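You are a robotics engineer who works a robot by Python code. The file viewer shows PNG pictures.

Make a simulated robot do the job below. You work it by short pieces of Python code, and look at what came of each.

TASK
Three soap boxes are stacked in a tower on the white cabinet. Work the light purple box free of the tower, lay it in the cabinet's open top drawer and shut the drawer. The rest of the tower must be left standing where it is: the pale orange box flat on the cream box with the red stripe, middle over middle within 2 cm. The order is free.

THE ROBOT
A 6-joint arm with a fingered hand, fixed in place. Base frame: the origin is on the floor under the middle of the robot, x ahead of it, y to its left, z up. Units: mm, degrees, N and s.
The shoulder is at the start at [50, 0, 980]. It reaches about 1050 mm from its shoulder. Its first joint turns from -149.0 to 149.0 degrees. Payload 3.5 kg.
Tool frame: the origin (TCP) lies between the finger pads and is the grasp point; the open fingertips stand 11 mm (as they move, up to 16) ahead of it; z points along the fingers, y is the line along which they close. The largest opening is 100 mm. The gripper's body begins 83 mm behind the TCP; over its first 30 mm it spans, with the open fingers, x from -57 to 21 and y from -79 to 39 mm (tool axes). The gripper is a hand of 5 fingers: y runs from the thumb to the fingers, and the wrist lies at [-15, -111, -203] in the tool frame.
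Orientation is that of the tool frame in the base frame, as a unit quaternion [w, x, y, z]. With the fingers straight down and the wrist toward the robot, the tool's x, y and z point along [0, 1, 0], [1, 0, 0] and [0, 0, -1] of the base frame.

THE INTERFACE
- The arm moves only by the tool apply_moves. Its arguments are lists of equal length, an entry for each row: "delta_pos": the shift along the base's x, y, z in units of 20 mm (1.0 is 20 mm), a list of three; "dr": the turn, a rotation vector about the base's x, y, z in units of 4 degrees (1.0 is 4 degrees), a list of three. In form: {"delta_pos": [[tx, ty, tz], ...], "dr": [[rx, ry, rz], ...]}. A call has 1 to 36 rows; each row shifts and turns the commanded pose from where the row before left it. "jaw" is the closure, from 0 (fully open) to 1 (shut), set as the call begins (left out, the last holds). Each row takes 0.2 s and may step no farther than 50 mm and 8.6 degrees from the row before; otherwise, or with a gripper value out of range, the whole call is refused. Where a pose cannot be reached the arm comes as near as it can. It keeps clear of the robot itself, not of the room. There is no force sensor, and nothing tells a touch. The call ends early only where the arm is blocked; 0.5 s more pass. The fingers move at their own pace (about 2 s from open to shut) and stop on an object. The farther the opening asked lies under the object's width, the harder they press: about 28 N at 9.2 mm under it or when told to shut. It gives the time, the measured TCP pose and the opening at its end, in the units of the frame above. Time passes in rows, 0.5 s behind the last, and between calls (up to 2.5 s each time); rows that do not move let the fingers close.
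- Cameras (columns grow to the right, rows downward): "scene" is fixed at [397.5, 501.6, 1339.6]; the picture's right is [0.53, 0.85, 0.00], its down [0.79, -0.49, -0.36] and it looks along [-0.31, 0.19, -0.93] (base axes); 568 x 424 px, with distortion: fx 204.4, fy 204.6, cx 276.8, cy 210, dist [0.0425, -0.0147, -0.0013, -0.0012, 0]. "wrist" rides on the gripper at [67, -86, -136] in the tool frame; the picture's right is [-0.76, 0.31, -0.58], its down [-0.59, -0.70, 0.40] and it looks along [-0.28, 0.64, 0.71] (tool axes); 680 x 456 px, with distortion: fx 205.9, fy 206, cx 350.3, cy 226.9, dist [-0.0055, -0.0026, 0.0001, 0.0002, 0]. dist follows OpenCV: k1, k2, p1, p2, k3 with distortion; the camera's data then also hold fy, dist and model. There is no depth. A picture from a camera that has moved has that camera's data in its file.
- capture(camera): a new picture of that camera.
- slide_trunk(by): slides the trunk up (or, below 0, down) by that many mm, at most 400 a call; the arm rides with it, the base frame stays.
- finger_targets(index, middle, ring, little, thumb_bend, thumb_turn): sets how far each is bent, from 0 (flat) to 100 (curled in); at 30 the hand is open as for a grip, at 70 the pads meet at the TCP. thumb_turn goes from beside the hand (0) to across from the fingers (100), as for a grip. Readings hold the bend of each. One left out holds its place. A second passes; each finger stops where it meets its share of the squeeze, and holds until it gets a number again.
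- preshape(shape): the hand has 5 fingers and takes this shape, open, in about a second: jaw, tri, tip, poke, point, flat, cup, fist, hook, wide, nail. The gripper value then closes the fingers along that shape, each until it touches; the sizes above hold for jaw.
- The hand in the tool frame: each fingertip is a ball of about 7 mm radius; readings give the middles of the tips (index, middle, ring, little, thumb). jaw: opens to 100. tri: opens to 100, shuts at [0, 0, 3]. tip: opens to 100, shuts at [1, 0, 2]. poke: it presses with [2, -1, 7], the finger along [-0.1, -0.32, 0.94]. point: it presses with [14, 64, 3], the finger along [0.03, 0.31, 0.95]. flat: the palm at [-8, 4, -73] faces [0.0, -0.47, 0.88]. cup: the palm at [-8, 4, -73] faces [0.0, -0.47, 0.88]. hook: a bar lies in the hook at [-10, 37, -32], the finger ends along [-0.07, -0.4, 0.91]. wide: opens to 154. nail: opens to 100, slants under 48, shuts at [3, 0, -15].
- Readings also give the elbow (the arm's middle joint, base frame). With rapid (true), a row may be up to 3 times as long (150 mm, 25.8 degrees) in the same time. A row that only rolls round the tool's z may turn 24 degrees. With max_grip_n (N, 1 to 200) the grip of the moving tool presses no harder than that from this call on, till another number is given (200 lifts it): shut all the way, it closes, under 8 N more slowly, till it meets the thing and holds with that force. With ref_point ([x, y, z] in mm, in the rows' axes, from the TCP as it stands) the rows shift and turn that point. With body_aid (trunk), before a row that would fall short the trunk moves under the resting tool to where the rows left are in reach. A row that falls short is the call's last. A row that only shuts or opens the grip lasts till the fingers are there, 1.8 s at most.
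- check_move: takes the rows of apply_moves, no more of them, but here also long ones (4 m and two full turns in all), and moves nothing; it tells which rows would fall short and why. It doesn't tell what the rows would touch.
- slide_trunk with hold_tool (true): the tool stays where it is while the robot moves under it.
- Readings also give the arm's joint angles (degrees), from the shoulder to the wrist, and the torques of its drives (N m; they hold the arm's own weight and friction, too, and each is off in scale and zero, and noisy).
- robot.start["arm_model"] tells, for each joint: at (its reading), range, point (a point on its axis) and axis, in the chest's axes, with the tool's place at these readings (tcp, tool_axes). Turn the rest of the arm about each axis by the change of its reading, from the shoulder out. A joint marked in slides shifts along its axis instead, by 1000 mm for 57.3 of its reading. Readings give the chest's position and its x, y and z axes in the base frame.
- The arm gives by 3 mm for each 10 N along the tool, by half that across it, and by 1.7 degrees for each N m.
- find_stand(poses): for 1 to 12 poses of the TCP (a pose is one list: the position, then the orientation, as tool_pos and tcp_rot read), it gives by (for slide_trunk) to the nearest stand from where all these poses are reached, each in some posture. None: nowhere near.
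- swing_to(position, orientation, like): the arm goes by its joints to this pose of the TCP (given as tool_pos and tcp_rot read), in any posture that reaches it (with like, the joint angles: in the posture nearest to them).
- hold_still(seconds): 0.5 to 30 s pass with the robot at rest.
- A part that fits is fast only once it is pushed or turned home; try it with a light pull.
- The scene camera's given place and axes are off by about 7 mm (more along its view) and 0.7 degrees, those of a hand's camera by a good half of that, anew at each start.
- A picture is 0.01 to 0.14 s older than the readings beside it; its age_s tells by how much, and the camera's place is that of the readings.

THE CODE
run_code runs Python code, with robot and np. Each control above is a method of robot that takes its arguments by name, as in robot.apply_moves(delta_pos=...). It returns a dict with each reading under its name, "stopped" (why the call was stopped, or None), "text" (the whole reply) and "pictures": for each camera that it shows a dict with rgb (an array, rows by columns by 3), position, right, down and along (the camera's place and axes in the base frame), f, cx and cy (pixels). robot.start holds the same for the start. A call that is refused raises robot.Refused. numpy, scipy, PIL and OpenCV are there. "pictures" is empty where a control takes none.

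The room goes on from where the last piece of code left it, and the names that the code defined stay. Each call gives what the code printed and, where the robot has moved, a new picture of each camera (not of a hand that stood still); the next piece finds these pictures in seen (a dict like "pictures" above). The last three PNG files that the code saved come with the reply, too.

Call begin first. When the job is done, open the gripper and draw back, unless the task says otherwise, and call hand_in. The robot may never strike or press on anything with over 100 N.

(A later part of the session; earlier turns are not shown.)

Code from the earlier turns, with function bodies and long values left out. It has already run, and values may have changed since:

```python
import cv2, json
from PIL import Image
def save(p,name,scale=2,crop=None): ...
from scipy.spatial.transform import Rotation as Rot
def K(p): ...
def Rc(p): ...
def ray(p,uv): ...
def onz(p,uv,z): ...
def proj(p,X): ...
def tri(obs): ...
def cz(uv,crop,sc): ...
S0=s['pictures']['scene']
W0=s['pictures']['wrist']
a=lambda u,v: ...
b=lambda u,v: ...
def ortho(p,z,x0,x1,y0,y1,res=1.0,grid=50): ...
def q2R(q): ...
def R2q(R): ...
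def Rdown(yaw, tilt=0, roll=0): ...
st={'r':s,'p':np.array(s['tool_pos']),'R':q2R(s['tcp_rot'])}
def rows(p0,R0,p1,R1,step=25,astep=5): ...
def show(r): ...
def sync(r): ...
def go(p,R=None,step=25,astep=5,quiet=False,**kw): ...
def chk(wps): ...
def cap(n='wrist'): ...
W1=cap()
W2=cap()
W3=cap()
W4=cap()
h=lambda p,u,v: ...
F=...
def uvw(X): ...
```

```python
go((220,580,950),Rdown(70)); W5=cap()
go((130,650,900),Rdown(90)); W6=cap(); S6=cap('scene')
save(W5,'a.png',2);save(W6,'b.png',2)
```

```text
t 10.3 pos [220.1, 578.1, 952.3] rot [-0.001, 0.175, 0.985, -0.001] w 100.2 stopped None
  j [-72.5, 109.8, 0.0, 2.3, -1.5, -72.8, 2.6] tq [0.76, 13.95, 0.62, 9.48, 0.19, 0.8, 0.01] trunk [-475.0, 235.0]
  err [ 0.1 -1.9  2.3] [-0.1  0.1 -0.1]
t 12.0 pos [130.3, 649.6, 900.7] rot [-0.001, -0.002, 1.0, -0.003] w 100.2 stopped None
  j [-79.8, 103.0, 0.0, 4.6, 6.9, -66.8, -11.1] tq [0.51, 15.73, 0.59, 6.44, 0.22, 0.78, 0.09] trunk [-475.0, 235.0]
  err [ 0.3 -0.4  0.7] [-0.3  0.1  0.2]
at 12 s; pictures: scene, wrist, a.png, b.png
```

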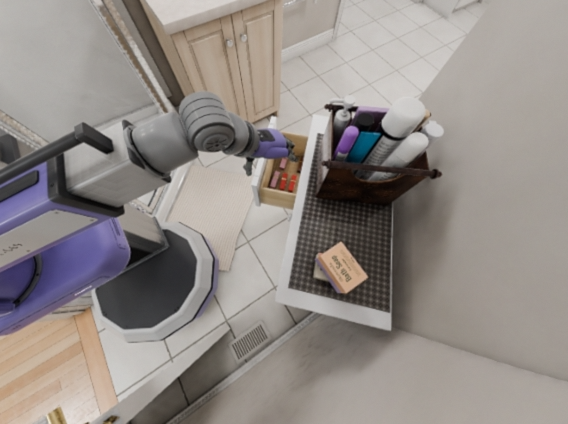

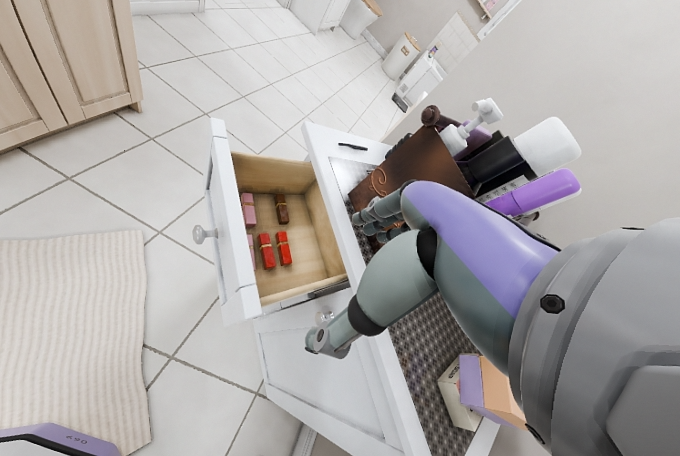

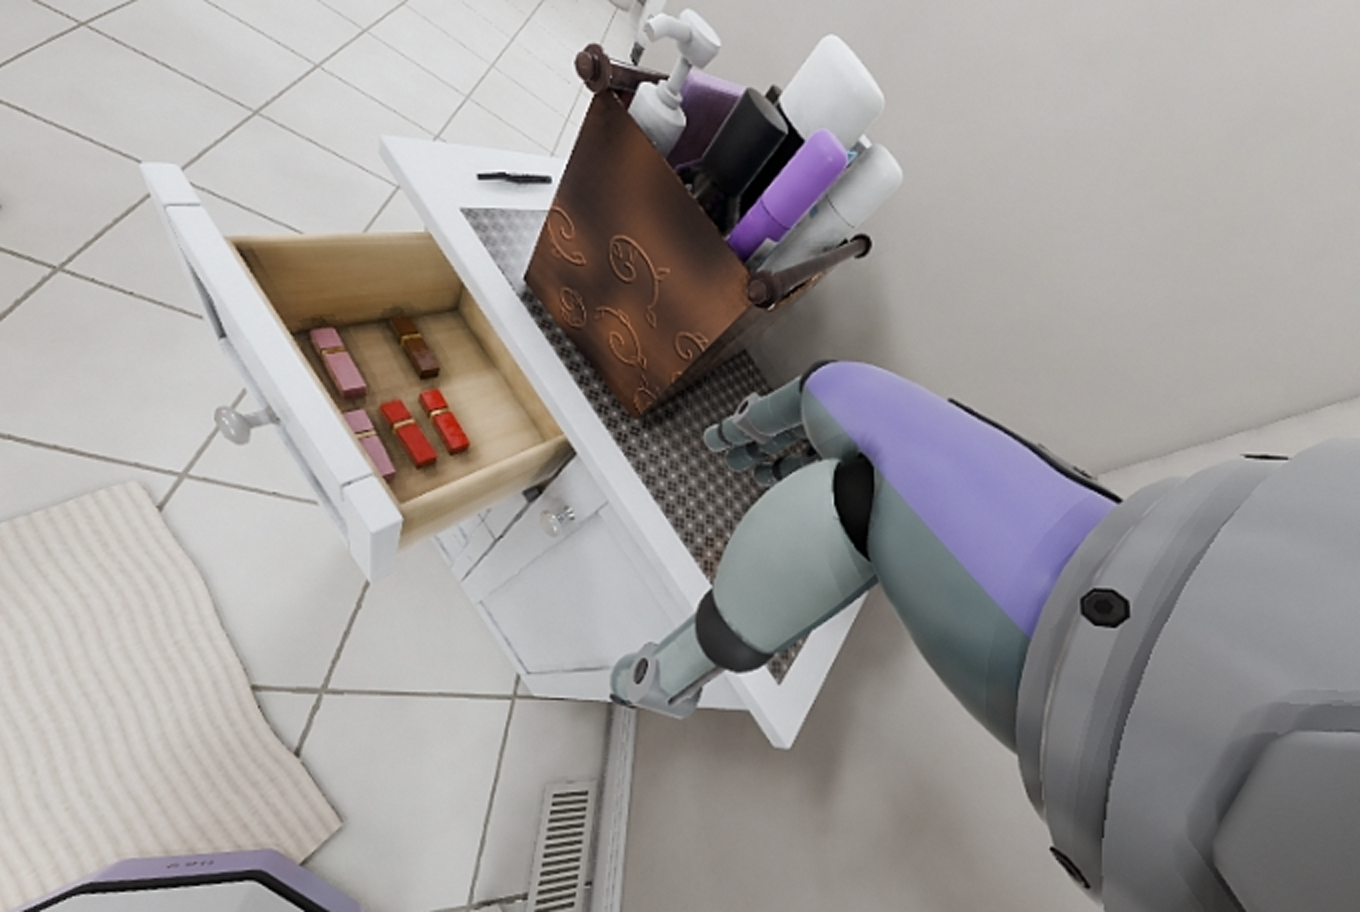

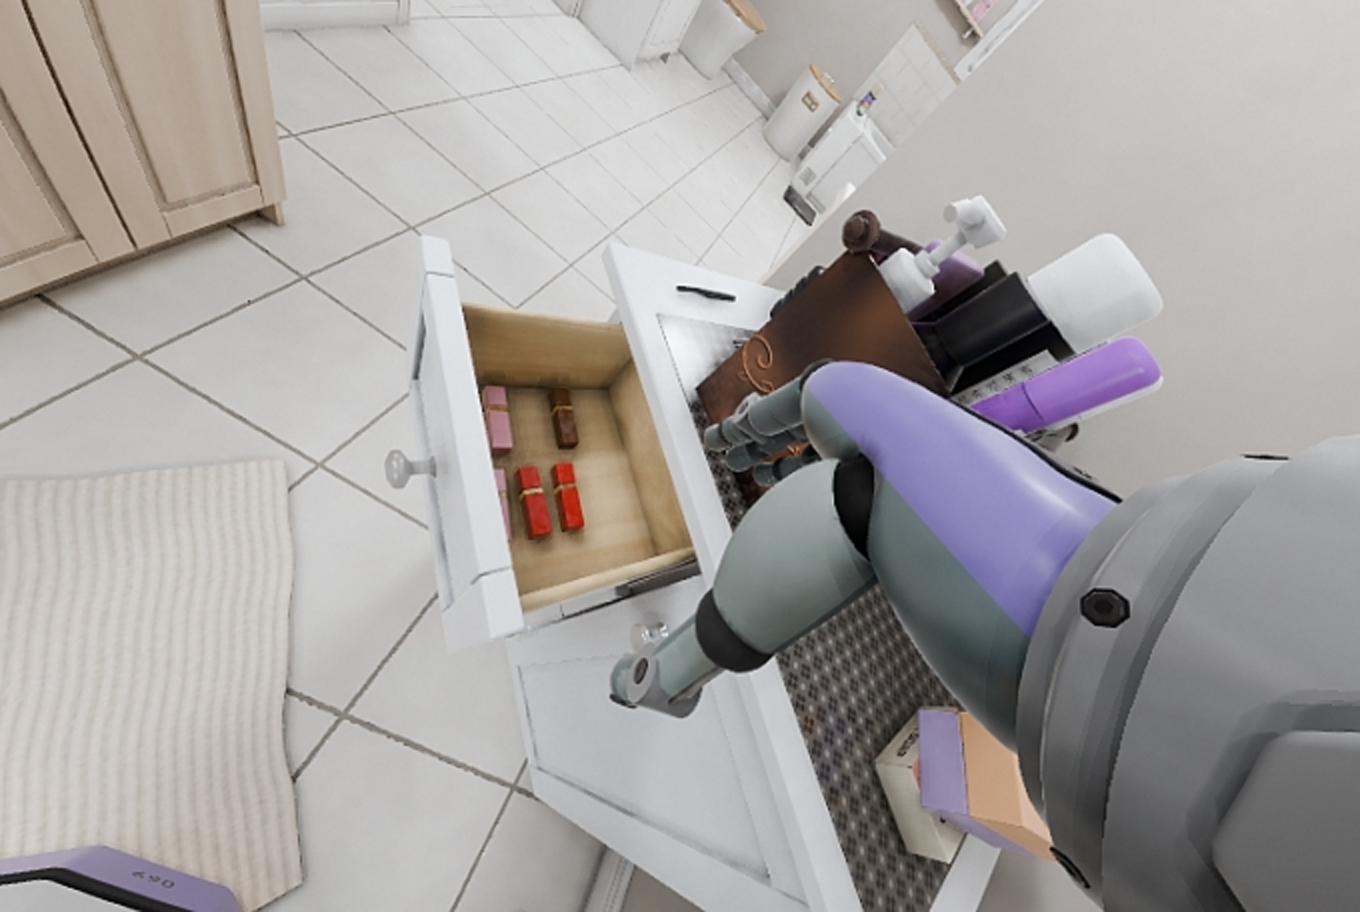

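```python
F['matFL']+= [h(W5,459,208),h(W6,656,313)]
F['cabFL']+= [h(W5,381,136),h(W6,609,241)]
F['caddyFRlow']+=[h(W5,640,418)]
F['knob']+=[h(W5,231,425),h(W6,396,469)]
F['barF']+=[h(W5,759,291)];F['barB']+=[h(W5,866,243)];F['barFL']+=[h(W5,587,66),h(W6,858,232)]
F['o4']=F['o4']; F['o1']+=[a(484,686)];F['o2']+=[a(593,826)];F['o3']+=[a(503,893)];F['o4']+=[a(404,736)]
F['matFR']+=[a(274,871),h(W5,779,685)]
F['matBR']=[a(680,968),b(735,149),h(W1,644,406)]
F['p4low']+=[h(W6,921,806)];F['creamlow']+=[h(W6,907,850)]
F['frontLtop']+=[h(W5,141,163),h(W6,421,236)]
F['frontRtop']+=[h(W5,372,533),h(W6,492,638)]
Ws=[W0,W1,W2,W3,W4,W5,W6]
# robot mask in wrist picture
hm=np.full((456,680),255,np.uint8)
cv2.fillPoly(hm,[np.array([(345,205),(405,172),(480,190),(560,235),(680,205),(680,456),(510,456),(500,350),(440,305),(390,340),(350,368),(298,358),(298,320),(345,290),(365,250),(345,230)])],0)
sift=cv2.SIFT_create(contrastThreshold=0.015)
def feats(p,mask):
    g=cv2.cvtColor(p['rgb'],cv2.COLOR_RGB2GRAY);g=cv2.resize(g,None,fx=2,fy=2,interpolation=cv2.INTER_CUBIC)
    k,d=sift.detectAndCompute(g,None if mask is None else cv2.resize(mask,None,fx=2,fy=2))
    return np.array([((x.pt[0]+.25)/2-.5,(x.pt[1]+.25)/2-.5) for x in k]),d
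FE=[feats(p,hm) for p in Ws]+[feats(S0,None)]
PP=Ws+[S0]
pairs=[]
bf=cv2.BFMatcher()
for i in range(len(PP)):
  for j in range(i+1,len(PP)):
    n=0
    for m,m2 in bf.knnMatch(FE[i][1],FE[j][1],k=2):
        if m.distance<.72*m2.distance:
            o=[(PP[i],tuple(FE[i][0][m.queryIdx])),(PP[j],tuple(FE[j][0][m.trainIdx]))]
            X,e=tri(o)
            d=[(X-p['position'])@p['along'] for p,_ in o]
            if min(d)>100 and max(d)<2500 and -150<X[2]<1200 and max(np.linalg.norm(proj(p,X)[0]-uv) for p,uv in o)<(2.0 if j<7 else 4):
                pairs.append(o);n+=1
    print((i,j,n),end=' ')
print(len(pairs))
```

```text
(0, 1, 63) (0, 2, 33) (0, 3, 34) (0, 4, 16) (0, 5, 2) (0, 6, 10) (0, 7, 12) (1, 2, 95) (1, 3, 152) (1, 4, 102) (1, 5, 27) (1, 6, 3) (1, 7, 22) (2, 3, 189) (2, 4, 128) (2, 5, 92) (2, 6, 99) (2, 7, 23) (3, 4, 198) (3, 5, 87) (3, 6, 9) (3, 7, 17) (4, 5, 218) (4, 6, 34) (4, 7, 10) (5, 6, 71) (5, 7, 1) (6, 7, 3) 1750
at 12 s; pictures: none, as the robot has not moved
```

```python
from scipy.optimize import least_squares
def orth(R):
    U,_,Vt=np.linalg.svd(R);return U@Vt
def corr(p,d,e=None):
    R=orth(Rc(p)).T  # cam->base
    if e is not None: d=d+e
    q=dict(p);q['position']=p['position']+R@d[:3];R2=R@Rot.from_rotvec(np.radians(d[3:])).as_matrix()
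    q['right'],q['down'],q['along']=R2.T;return q
def ncam(p,uv):
    n=cv2.undistortPointsIter(np.array([[uv]],float),K(p),np.array(p['dist'],float),None,None,(3,100,1e-9))[0,0]
    v=np.array([n[0],n[1],1.]);return v/np.linalg.norm(v)
def runBA(PP,isS,pairs,F,extra=None):
    idx={id(p):i for i,p in enumerate(PP)}
    I=np.array([idx[id(o[0][0])] for o in pairs]);J=np.array([idx[id(o[1][0])] for o in pairs])
    NI=np.array([ncam(*o[0]) for o in pairs]);NJ=np.array([ncam(*o[1]) for o in pairs])
    M={n:(np.array([idx[id(p)] for p,_ in o]),np.array([ncam(p,uv) for p,uv in o])) for n,o in F.items()}
    def cams(x): return [corr(p,x[6:12]) if isS[i] else corr(p,x[:6],x[12+6*i:18+6*i]) for i,p in enumerate(PP)]
    def pts(O,R):
        out={};res=[]
        for n,(ii,nn) in M.items():
            d=np.einsum('nij,nj->ni',R[ii],nn);Pm=np.eye(3)-d[:,:,None]*d[:,None,:]
            X=np.linalg.solve(Pm.sum(0),np.einsum('nij,nj->i',Pm,O[ii]));out[n]=X
            v=X-O[ii];res.append((np.einsum('nij,nj->ni',Pm,v)/np.linalg.norm(v,axis=1)[:,None]).ravel()*206)
        return out,np.concatenate(res)
    def f(x):
        C=cams(x);O=np.array([c['position'] for c in C]);R=np.array([Rc(c).T for c in C])
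        di=np.einsum('nij,nj->ni',R[I],NI);dj=np.einsum('nij,nj->ni',R[J],NJ);bb=O[J]-O[I]
        e=np.einsum('ni,ni->n',np.cross(di,dj),bb)/np.sqrt((np.cross(bb,di)**2).sum(1)+(np.cross(bb,dj)**2).sum(1))*206
        X,r=pts(O,R)
        rb=lambda z: np.sign(z)*np.sqrt(2*np.log1p(z*z/2))
        pr=[x[:3]/3,x[3:6]/.35,x[6:9]/6,x[9:12]/.6,(x[12:].reshape(-1,6)/np.array([.5,.5,.5,.08,.08,.08])).ravel()]
        ex=extra(X) if extra else []
        return np.concatenate([rb(e/.3),rb(r/.4)]+pr+[np.array(ex)])
    r=least_squares(f,np.zeros(12+6*len(PP)),x_scale='jac',max_nfev=40)
    C=cams(r.x);X,res=pts(np.array([c['position'] for c in C]),np.array([Rc(c).T for c in C]))
    cov=np.linalg.inv(r.jac.T@r.jac)
    return r.x,C,X,np.sqrt(np.diag(cov))
x,C,X,sd=runBA(PP,[0]*7+[1],pairs,F)
np.set_printoptions(precision=2)
print(x[:6],sd[:6]);print(x[6:12],sd[6:12]);print(x[12:].reshape(-1,6))
np.set_printoptions(precision=1)
for n,v in X.items():print(n,v,uvw(v))
```

```text
[-2.7   0.55 -0.12  0.28  0.05 -0.16] [1.61 1.18 1.95 0.1  0.08 0.1 ]
[ 0.81 -2.34 -6.27 -0.3   0.74  0.19] [1.39 1.43 2.63 0.1  0.15 0.14]
[[ 0.19 -0.23 -0.68 -0.04 -0.   -0.11]
 [-0.48  0.3   0.76  0.06 -0.03 -0.02]
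 [-0.1  -0.48 -0.62 -0.02  0.06  0.03]
 [ 0.37  0.16 -0.25 -0.03  0.02  0.05]
 [-0.    0.19  0.35  0.07 -0.04 -0.03]
 [ 0.17  0.19  0.44  0.    0.03  0.03]
 [-0.22 -0.12 -0.   -0.03 -0.03  0.04]
 [ 0.    0.    0.    0.    0.    0.  ]]
o1 [394.5 680.9 889.2] [202.5 760.5 889.2]
o2 [483.2 681.8 890.5] [140.4 823.8 890.5]
o3 [482.8 621.8 891.6] [ 98.2 781.1 891.6]
o4 [394.5 624.6 884.9] [162.7 720.6 884.9]
p4low [394.9 621.7 828.2] [160.4 718.8 828.2]
p3low [481.3 620.1 831.5] [ 98.1 778.8 831.5]
creamlow [428.8 599.4 795.9] [120.7 727.1 795.9]
cabFR [425.2 485.6 783. ] [ 42.7 644.  783. ]
matFR [414.6 531.2 793.6] [ 82.4 668.7 793.6]
matFL [ 60.4 881.4 793.7] [580.5 666.  793.7]
cabFL [-10.8 914.9 793.6] [654.6 639.3 793.6]
caddyFRlow [251.5 734.9 800.7] [341.8 697.5 800.7]
caddyBRlow [379.1 879.6 811. ] [353.9 890.  811. ]
barF [241.  724.  971.5] [341.5 682.4 971.5]
barB [390.2 908.7 973.2] [366.6 918.5 973.2]
barFL [118.1 821.5 971.9] [497.4 664.4 971.9]
knob [-15.9 678.6 683.4] [491.1 468.6 683.4]
dFRtop_out [108.7 625.  735.3] [365.1 518.8 735.3]
dFLtop_out [-76.7 804.5 722.4] [623.1 514.6 722.4]
dFRlow [105.8 623.  603. ] [365.7 515.3 603. ]
frontRlow [101.7 599.8 597.7] [352.2 496.1 597.7]
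frontRtop [ 99.4 600.8 766.5] [354.5 495.1 766.5]
frontLtop [-100.   797.4  771.2] [634.5 493.1 771.2]
floorFL [-45.6 790.  629.9] [590.9 526.4 629.9]
matBR [589.8 709.2 795.5] [ 84.5 918.6 795.5]
at 12 s; pictures: none, as the robot has not moved
```

```python
dW=x[:6].copy();dS=x[6:12].copy()
C0=C
def cw(p): return corr(p,dW)
def cs(p): return corr(p,dS)
def xyz(u,v,z): return np.array([(v-u)/2**.5,(u+v)/2**.5,z])
def orthoUV(p,z,u0,u1,v0,v1,res=.5,grid=20):
    us=np.arange(u1,u0,-res);vs=np.arange(v1,v0,-res)
    U,V=np.meshgrid(us,vs);P=np.stack([(V-U).ravel()/2**.5,(U+V).ravel()/2**.5,np.full(U.size,z)],1)
    uv=proj(p,P).reshape(U.shape+(2,)).astype(np.float32)
    im=np.ascontiguousarray(cv2.remap(p['rgb'],uv[...,0],uv[...,1],cv2.INTER_CUBIC))
    if grid:
        for u in np.arange(np.ceil(u0/grid)*grid,u1,grid):
            c=int((u1-u)/res);cv2.putText(im,str(int(u)),(c-12,12),0,.35,(255,0,0),1)
            for v in np.arange(np.ceil(v0/grid)*grid,v1,grid):
                cv2.drawMarker(im,(c,int((v1-v)/res)),(0,255,0),0,3,1)
        for v in np.arange(np.ceil(v0/grid)*grid,v1,grid):
            cv2.putText(im,str(int(v)),(0,int((v1-v)/res)+4),0,.35,(255,0,0),1)
    return im
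save(W5,'a.png',6,(100,100,310,280));save(W6,'b.png',6,(200,130,380,330));save(W4,'c.png',6,(0,40,240,250))
```

```text
at 12 s; pictures: a.png, b.png, c.png
```

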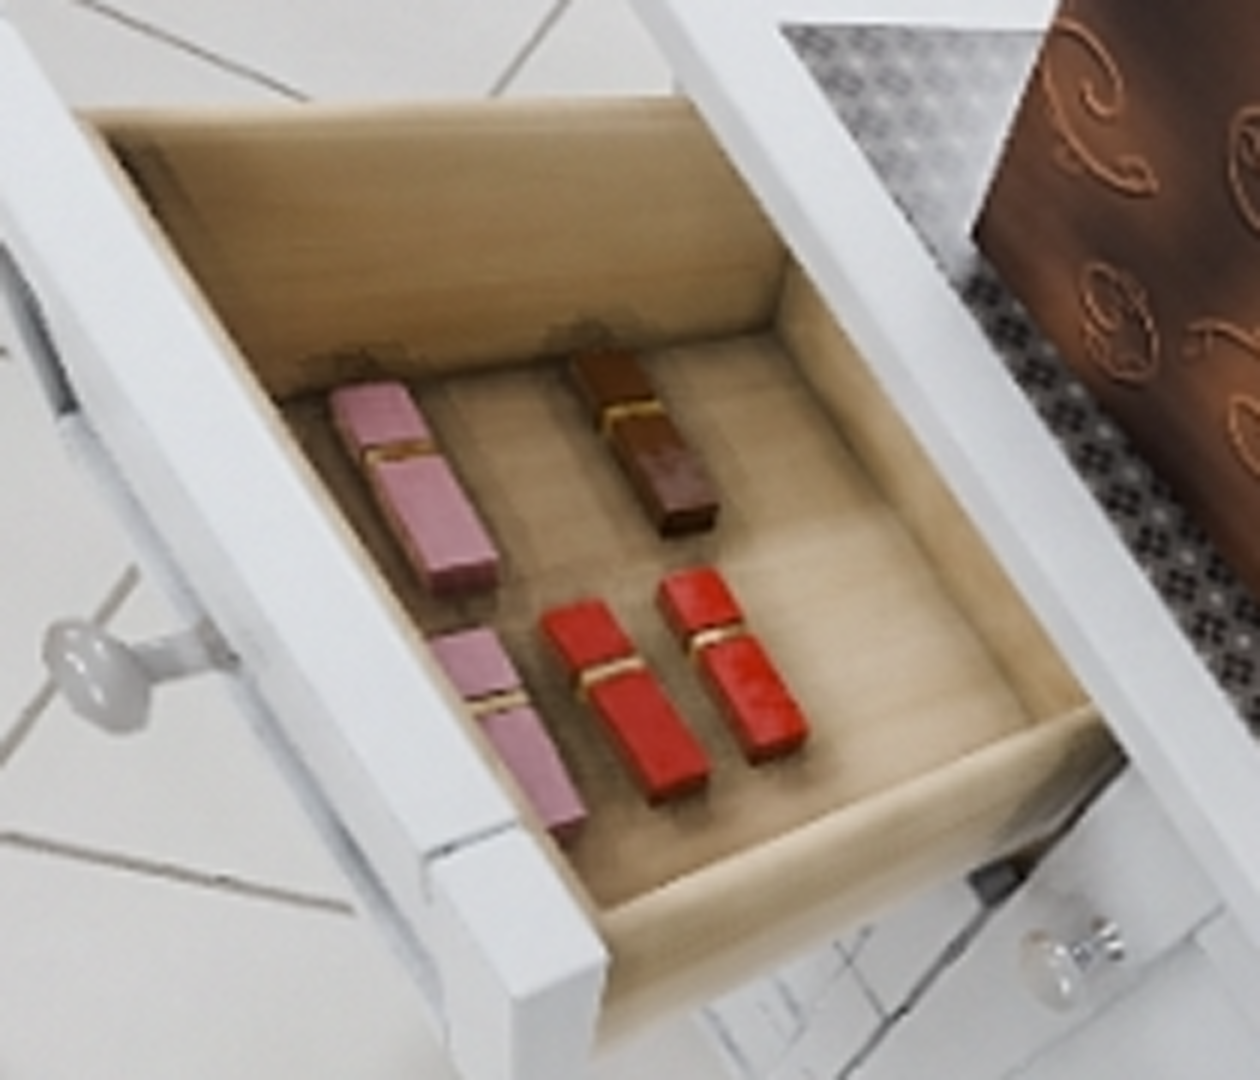

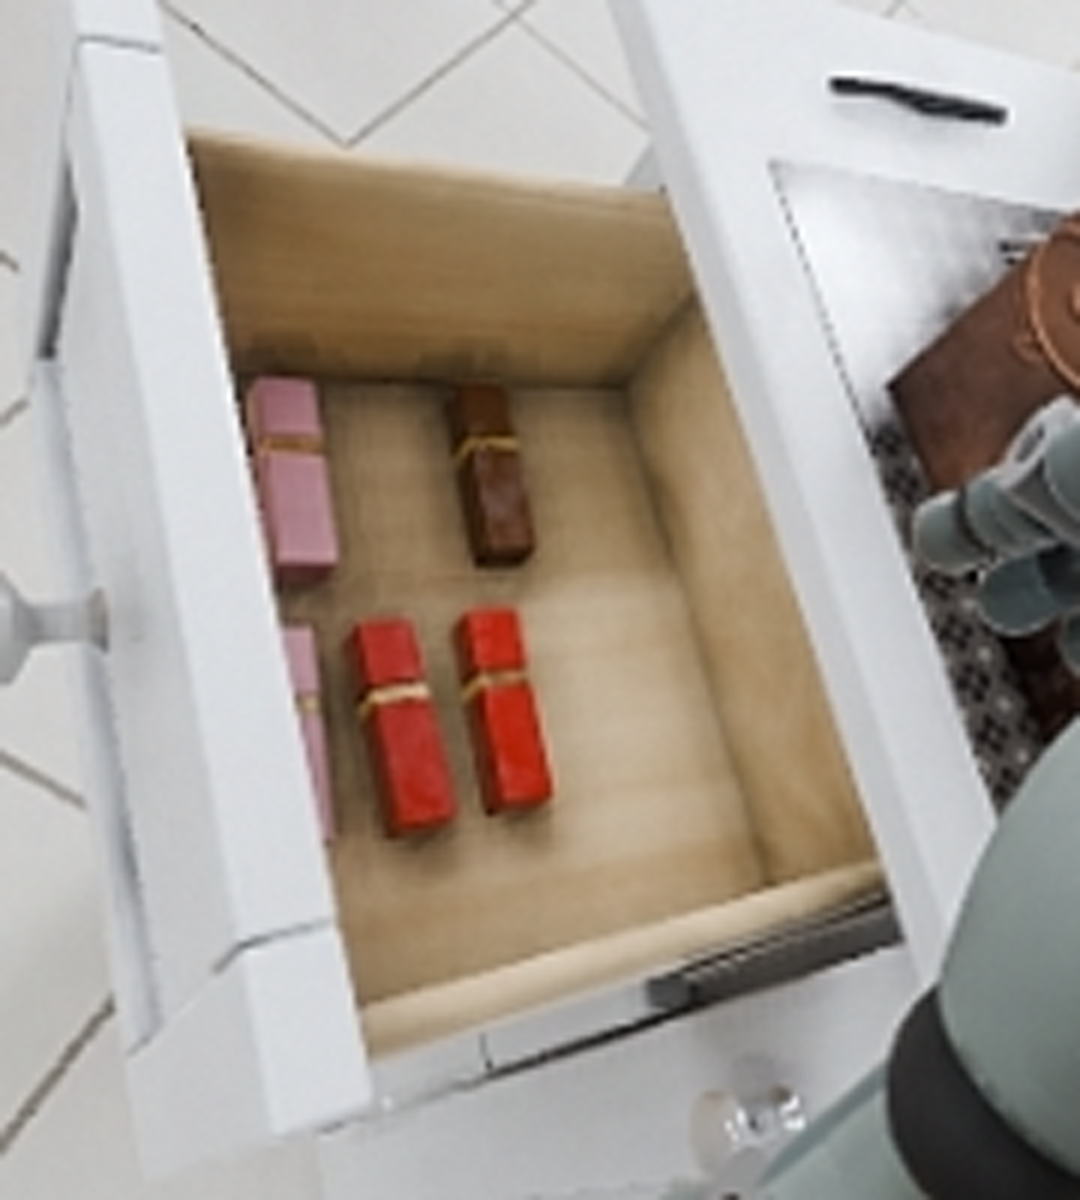

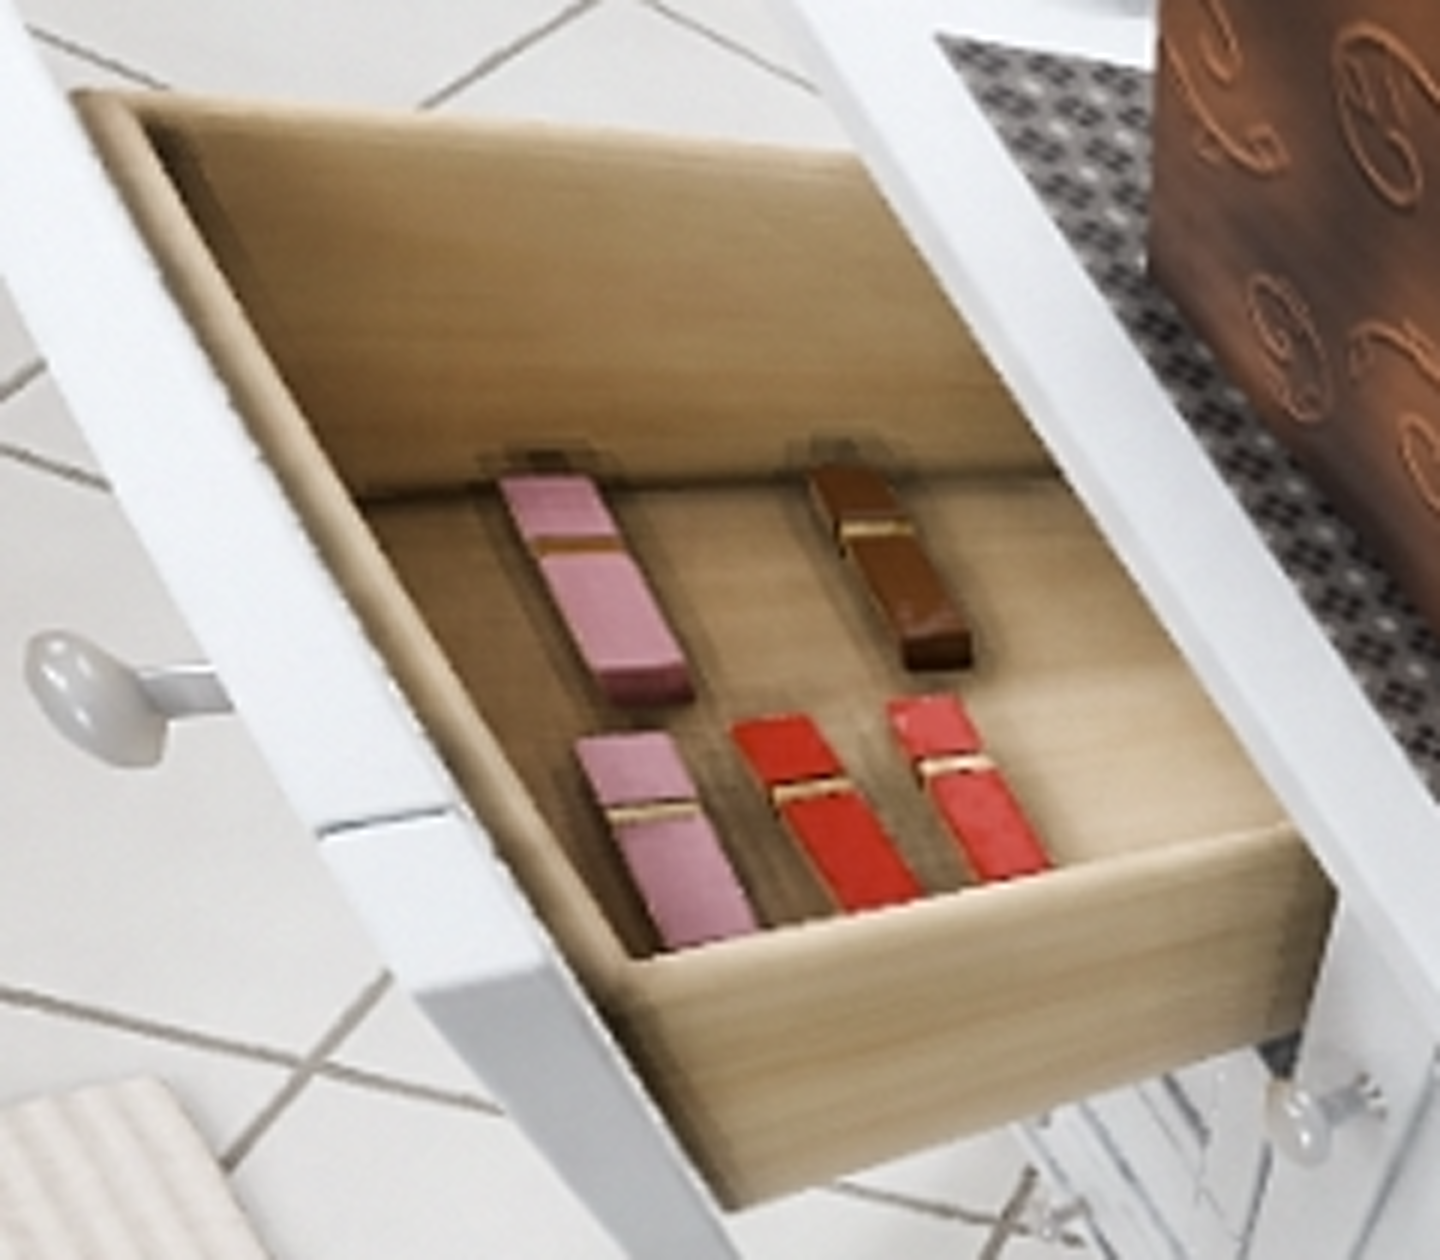

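```python
c5=lambda u,v:(C0[5],cz((u,v),(100,100),6));c6=lambda u,v:(C0[6],cz((u,v),(200,130),6));c4=lambda u,v:(C0[4],cz((u,v),(0,40),6))
for n,o in dict(floorBL=[c5(772,327),c6(626,388)],pinkNearTopBack=[c5(497,558),c6(337,563),c4(683,663)],pinkFarTopBack=[c5(402,382),c6(313,378),c4(588,476)],
  pinkNearLowBack=[c5(497,585),c6(335,580),c4(693,697)],
  brownNearTopBack=[c5(716,503),c6(535,545),c4(970,630)],red2FarFront=[c5(543,610),c6(356,622),c4(733,721)],red3NearBack=[c5(808,733),c6(552,797)],
  seamRin=[c5(516,823),c6(328,921),c4(452,809)],seamRout=[c5(432,853),c6(240,944),c4(322,833)],
  innerFL=[c5(103,133),c4(143,121)],innerFR=[c4(627,961),(C0[2],cz((238,343),(0,0),2)),(C0[3],cz((32,352),(0,0),2))]).items():
    X_,e=tri(o);print(n,uvw(X_),e)
ims=[orthoUV(C0[i],637,340,660,480,760,.5) for i in (5,6)]
Image.fromarray(np.hstack(ims)).save('a.png')
ims=[orthoUV(C0[i],735,340,660,480,760,.5) for i in (4,5,6,7)]
Image.fromarray(np.vstack([np.hstack(ims[:2]),np.hstack(ims[2:])])).save('b.png')
```

```text
floorBL [600.7 700.2 625.8] [0. 0.]
pinkNearTopBack [527.5 570.3 627.6] [0.3 0.3 0.2]
pinkFarTopBack [600.  575.3 625.7] [0.4 0.5 0.3]
pinkNearLowBack [524.9 570.  616.1] [1.3 1.9 0.7]
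brownNearTopBack [531.2 643.  624.9] [0.6 0.3 0.9]
red2FarFront [506.2 573.4 626.1] [0.5 0.7 0.3]
red3NearBack [433.6 623.4 629. ] [0.2 0.2]
seamRin [390.4 511.2 766.1] [0.1 0.3 0.2]
seamRout [390.1 495.4 766. ] [0.8 0.4 0.4]
innerFL [614.7 522.8 722.7] [0.2 0.2]
innerFR [380.7 522.5 718. ] [0.1 0.2 0.3]
at 12 s; pictures: a.png, b.png
```

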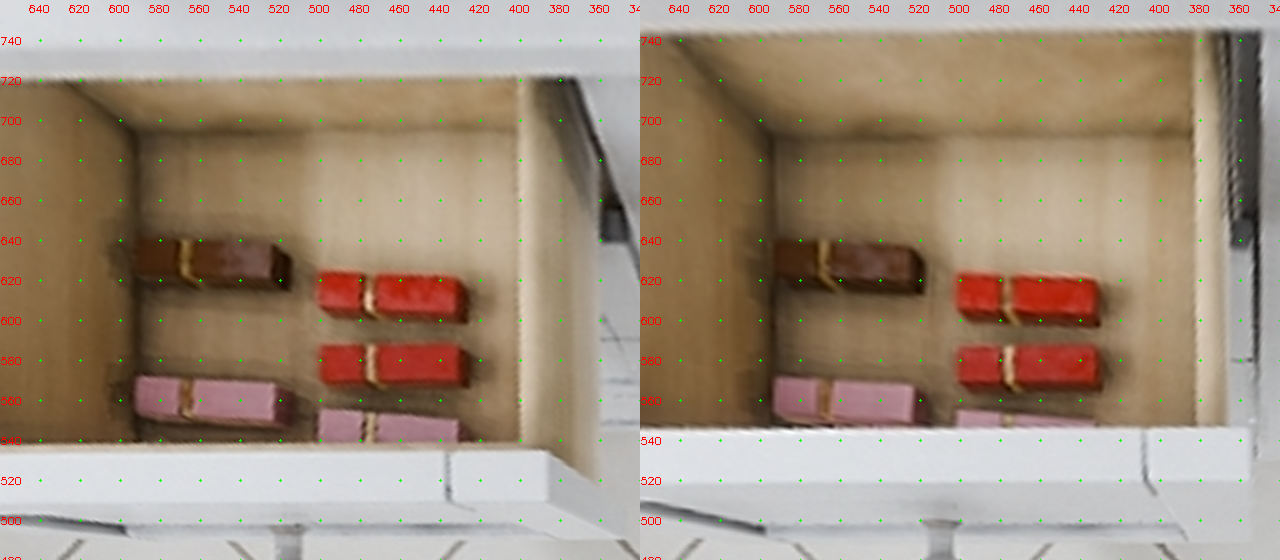

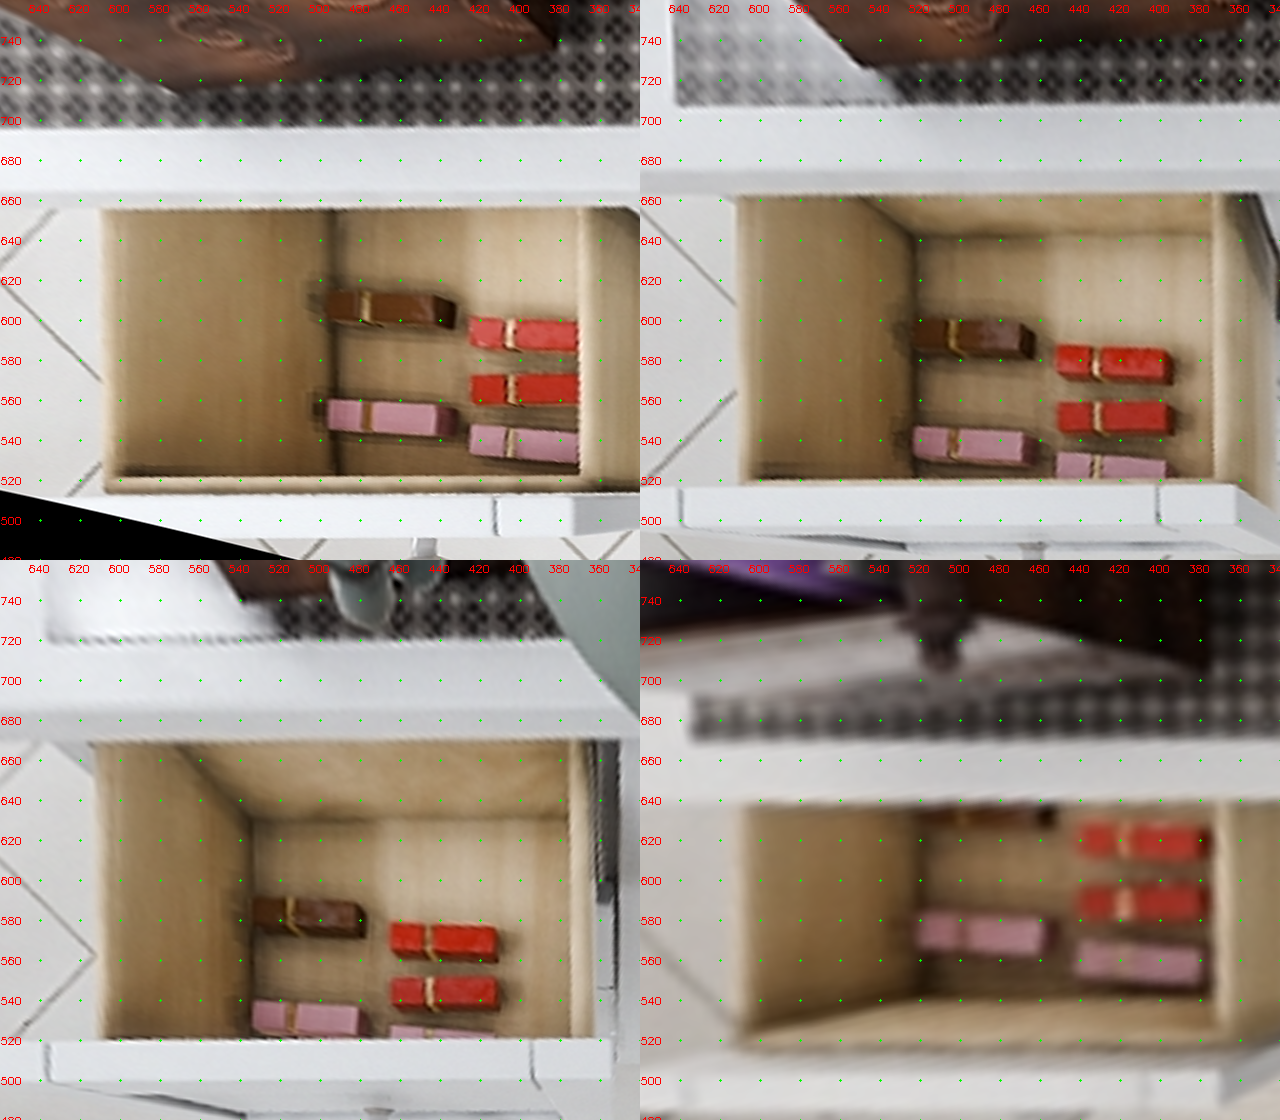

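```python
def Rside(phi):
    z=np.array([np.cos(np.radians(phi)),np.sin(np.radians(phi)),0]);x=np.array([0,0,1.]);return np.stack([x,np.cross(z,x),z],1)
wps=[((200,590,950),Rdown(75)),((380,540,1020),Rdown(60)),((470,600,1090),Rside(60))]
chk(wps)
# clearance of hand key points along the way
KP=np.array([[0,0,0],[6,67,0],[-58,60,-10],[0,-68,3],[80,-86,-136],[-15,-111,-203]])
p0,R0=np.array(wps[1][0],float),wps[1][1];p1,R1=np.array(wps[2][0],float),wps[2][1]
rv=Rot.from_matrix(R1@R0.T).as_rotvec()
for t in np.linspace(0,1,5):
    R=Rot.from_rotvec(rv*t).as_matrix()@R0;print((p0+(p1-p0)*t+KP@R.T).round().tolist())
```

```text
every row is in reach
fingertips at the last pose, as now bent (base frame): [[519.0, 572.0, 1097.0], [523.0, 574.0, 1080.0], [521.0, 571.0, 1063.0], [507.0, 555.0, 1048.0], [423.0, 631.0, 1091.0]]
[[380.0, 540.0, 1020.0], [408.0, 601.0, 1020.0], [460.0, 563.0, 1030.0], [346.0, 481.0, 1017.0], [268.0, 506.0, 1156.0], [337.0, 436.0, 1223.0]]
[[402.0, 555.0, 1038.0], [448.0, 601.0, 1056.0], [486.0, 550.0, 1042.0], [352.0, 514.0, 1018.0], [291.0, 499.0, 1167.0], [339.0, 393.0, 1190.0]]
[[425.0, 570.0, 1055.0], [484.0, 590.0, 1081.0], [503.0, 541.0, 1043.0], [363.0, 556.0, 1030.0], [308.0, 498.0, 1170.0], [321.0, 383.0, 1143.0]]
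[[448.0, 585.0, 1072.0], [511.0, 576.0, 1094.0], [512.0, 544.0, 1038.0], [383.0, 599.0, 1055.0], [319.0, 506.0, 1170.0], [294.0, 413.0, 1099.0]]
[[470.0, 600.0, 1090.0], [528.0, 566.0, 1096.0], [517.0, 561.0, 1032.0], [413.0, 637.0, 1090.0], [328.0, 525.0, 1170.0], [272.0, 480.0, 1075.0]]
at 12 s; pictures: scene, wrist
```

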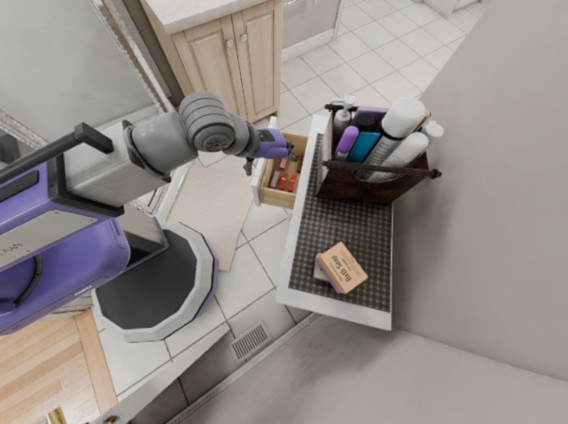

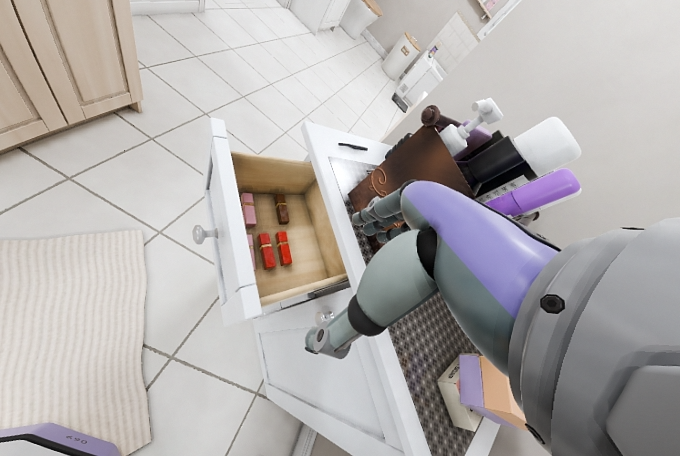

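```python
go(*wps[0]);go(*wps[1]);W7=cap();S7=cap('scene');r7=st['r']
r=go(*wps[2],jaw=0.42);r=robot.hold_still(seconds=0.5);S8=cap('scene');r8=r;W8=cap()
print(r['width'],r['fingertips'],r['bend'])
def orthoTool(p,r,xp,y0=-200,y1=100,z0=-300,z1=40,res=.35):
    R=q2R(r['tcp_rot']);T=np.array(r['tool_pos'])
    ys=np.arange(y0,y1,res);zs=np.arange(z0,z1,res);Y,Z=np.meshgrid(ys,zs)
    P=np.stack([np.full(Y.size,xp),Y.ravel(),Z.ravel()],1)@R.T+T
    uv=proj(p,P).reshape(Y.shape+(2,)).astype(np.float32)
    im=np.ascontiguousarray(cv2.remap(p['rgb'],uv[...,0],uv[...,1],cv2.INTER_CUBIC))
    for y in np.arange(y0,y1,20):
        c=int((y-y0)/res);cv2.putText(im,str(int(y)),(c-12,12),0,.4,(255,0,0),1)
        for z in np.arange(z0,z1,20): cv2.drawMarker(im,(c,int((z-z0)/res)),(0,255,0),0,4,1)
    for z in np.arange(z0,z1,20): cv2.putText(im,str(int(z)),(0,int((z-z0)/res)+4),0,.4,(255,0,0),1)
    for f in r['fingertips']: cv2.circle(im,(int((f[1]-y0)/res),int((f[2]-z0)/res)),int(7/res),(255,255,0),1)
    print('cam in tool',R.T@(p['position']-T))
    return im
Image.fromarray(orthoTool(cs(S8),r8,-5)).save('a.png');save(S7,'b.png',2)
```

```text
t 13.4 pos [199.9, 588.8, 950.6] rot [-0.002, 0.13, 0.992, -0.002] w 100.2 stopped None
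  j [-73.9, 109.5, 0.0, 2.6, 0.9, -72.6, -1.1] tq [0.13, 14.1, 0.43, 9.45, 0.09, 0.71, 0.02] trunk [-475.0, 235.0]
  err [-0.1 -1.2  0.6] [-0.2  0.3  0.1]
t 15.5 pos [381.0, 538.1, 1021.6] rot [-0.003, 0.259, 0.966, -0.003] w 100.2 stopped None
  j [-56.3, 115.3, 0.0, 5.5, 2.4, -78.6, -3.3] tq [-0.01, 14.47, 0.54, 11.7, 0.12, 0.86, 0.07] trunk [-475.0, 235.0]
  err [ 1.  -1.9  1.6] [-0.2  0.4 -0. ]
t 20.8 pos [473.6, 599.7, 1091.9] rot [-0.355, 0.612, 0.355, 0.611] w 58.0 stopped None
  j [-64.7, 100.5, 0.0, 3.2, -78.3, -42.5, 164.5] tq [0.16, 15.41, 0.46, 4.77, -0.7, 0.2, -0.08] trunk [-475.0, 235.0]
  err [ 3.6 -0.3  1.9] [-0.   0.1  0.3]
58.0 [[5.8, 36.5, 3.9], [-11.2, 36.4, 3.9], [-26.6, 36.5, 1.2], [-43.2, 37.3, -13.9], [0.3, -36.5, 3.7]] [47.0, 47.0, 47.0, 48.0, 47.0, 100.0]
cam in tool [ 254.3  -17.3 -122.5]
at 21 s; pictures: scene, wrist, a.png, b.png
```

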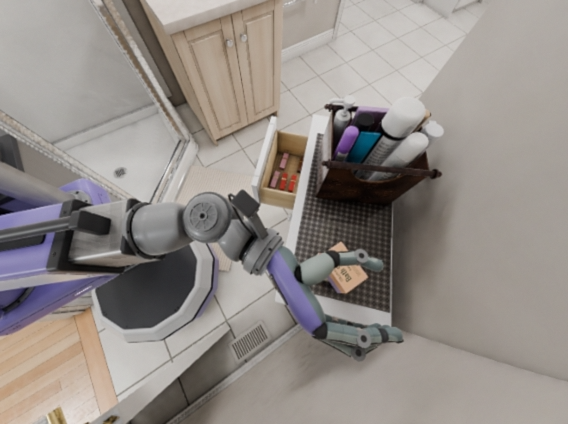

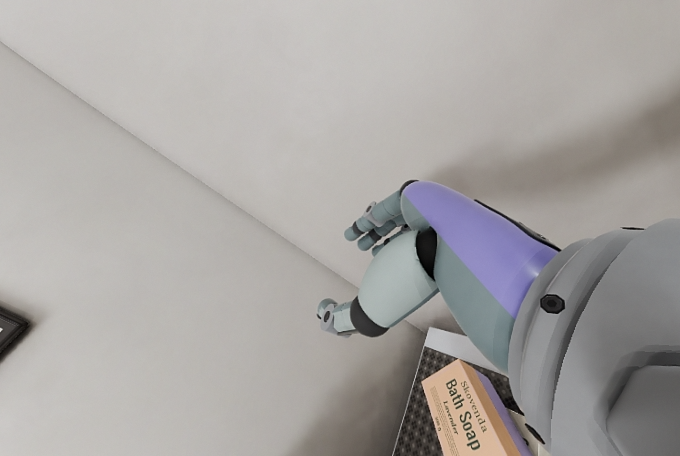

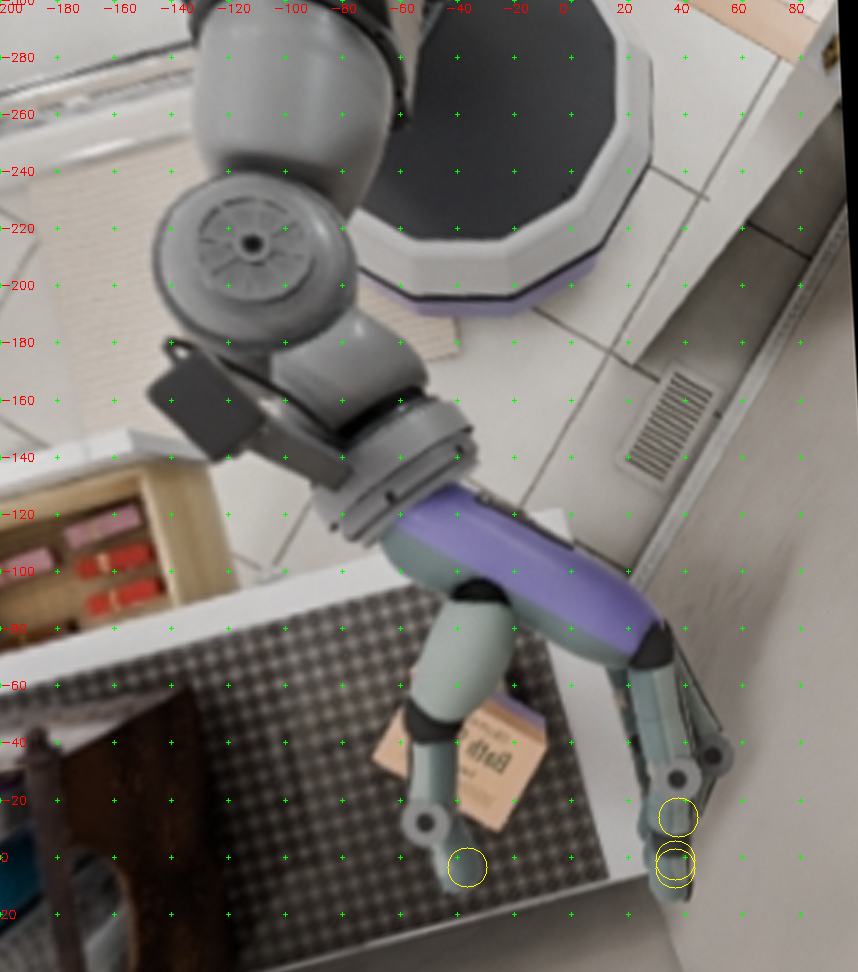

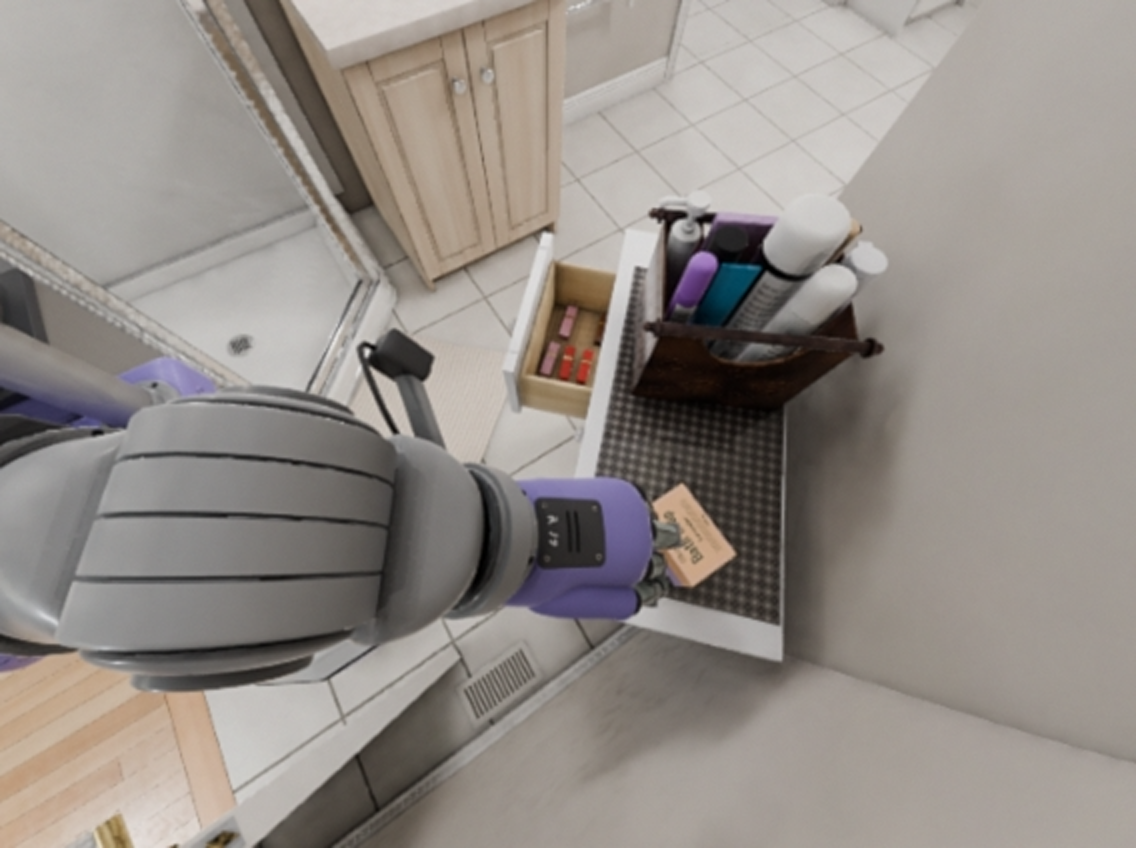

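```python
w2=[((380,540,1020),Rdown(60)),(xyz(330,560,930),Rdown(60)),(xyz(440,570,870),Rdown(50)),(xyz(440,570,830),Rdown(45,15))]
chk(w2)
go(*w2[0]);go(*w2[1]);go(*w2[2]);robot.hold_still(seconds=.5);W9=cap();go(*w2[3]);robot.hold_still(seconds=.5);W10=cap()
save(W9,'a.png',2);save(W10,'b.png',2)
```

```text
every row is in reach
fingertips at the last pose, as now bent (base frame): [[116.0, 743.0, 837.0], [128.0, 731.0, 837.0], [139.0, 720.0, 840.0], [148.0, 707.0, 855.0], [70.0, 689.0, 819.0]]
t 26.6 pos [381.8, 539.6, 1022.0] rot [0.0, 0.258, 0.966, -0.002] w 58.0 stopped None
  j [-56.4, 115.3, 0.0, 5.6, 2.3, -78.5, -3.4] tq [0.75, 15.28, 0.54, 11.43, 0.28, 0.79, 0.04] trunk [-475.0, 235.0]
  err [ 1.8 -0.4  2. ] [-0.2  0.1  0.1]
t 29.8 pos [164.3, 628.3, 931.4] rot [-0.001, 0.258, 0.966, -0.002] w 58.0 stopped None
  j [-82.2, 106.5, 0.0, 4.1, -13.7, -72.2, 22.4] tq [0.56, 14.68, 0.42, 7.8, -0.09, 0.73, 0.01] trunk [-475.0, 235.0]
  err [ 1.7 -1.   1.4] [-0.2  0.2  0.1]
t 31.4 pos [94.3, 712.9, 871.2] rot [0.001, 0.343, 0.939, -0.004] w 58.0 stopped None
  j [-91.6, 98.8, 0.0, 8.3, -24.9, -71.5, 43.7] tq [0.21, 16.94, 0.57, 4.03, -0.35, 0.62, 0.05] trunk [-475.0, 235.0]
  err [ 2.4 -1.3  1.2] [-0.5  0.  -0.1]
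t 33.1 pos [92.5, 712.8, 831.8] rot [0.05, 0.38, 0.916, 0.12] w 58.0 stopped None
  j [-95.8, 92.0, 0.0, 6.4, -43.8, -61.5, 61.7] tq [0.87, 16.21, 0.57, 1.38, -0.73, 0.54, 0.07] trunk [-475.0, 235.0]
  err [ 0.6 -1.4  1.8] [-0.1  0.  -0.1]
at 34 s; pictures: scene, wrist, a.png, b.png
```

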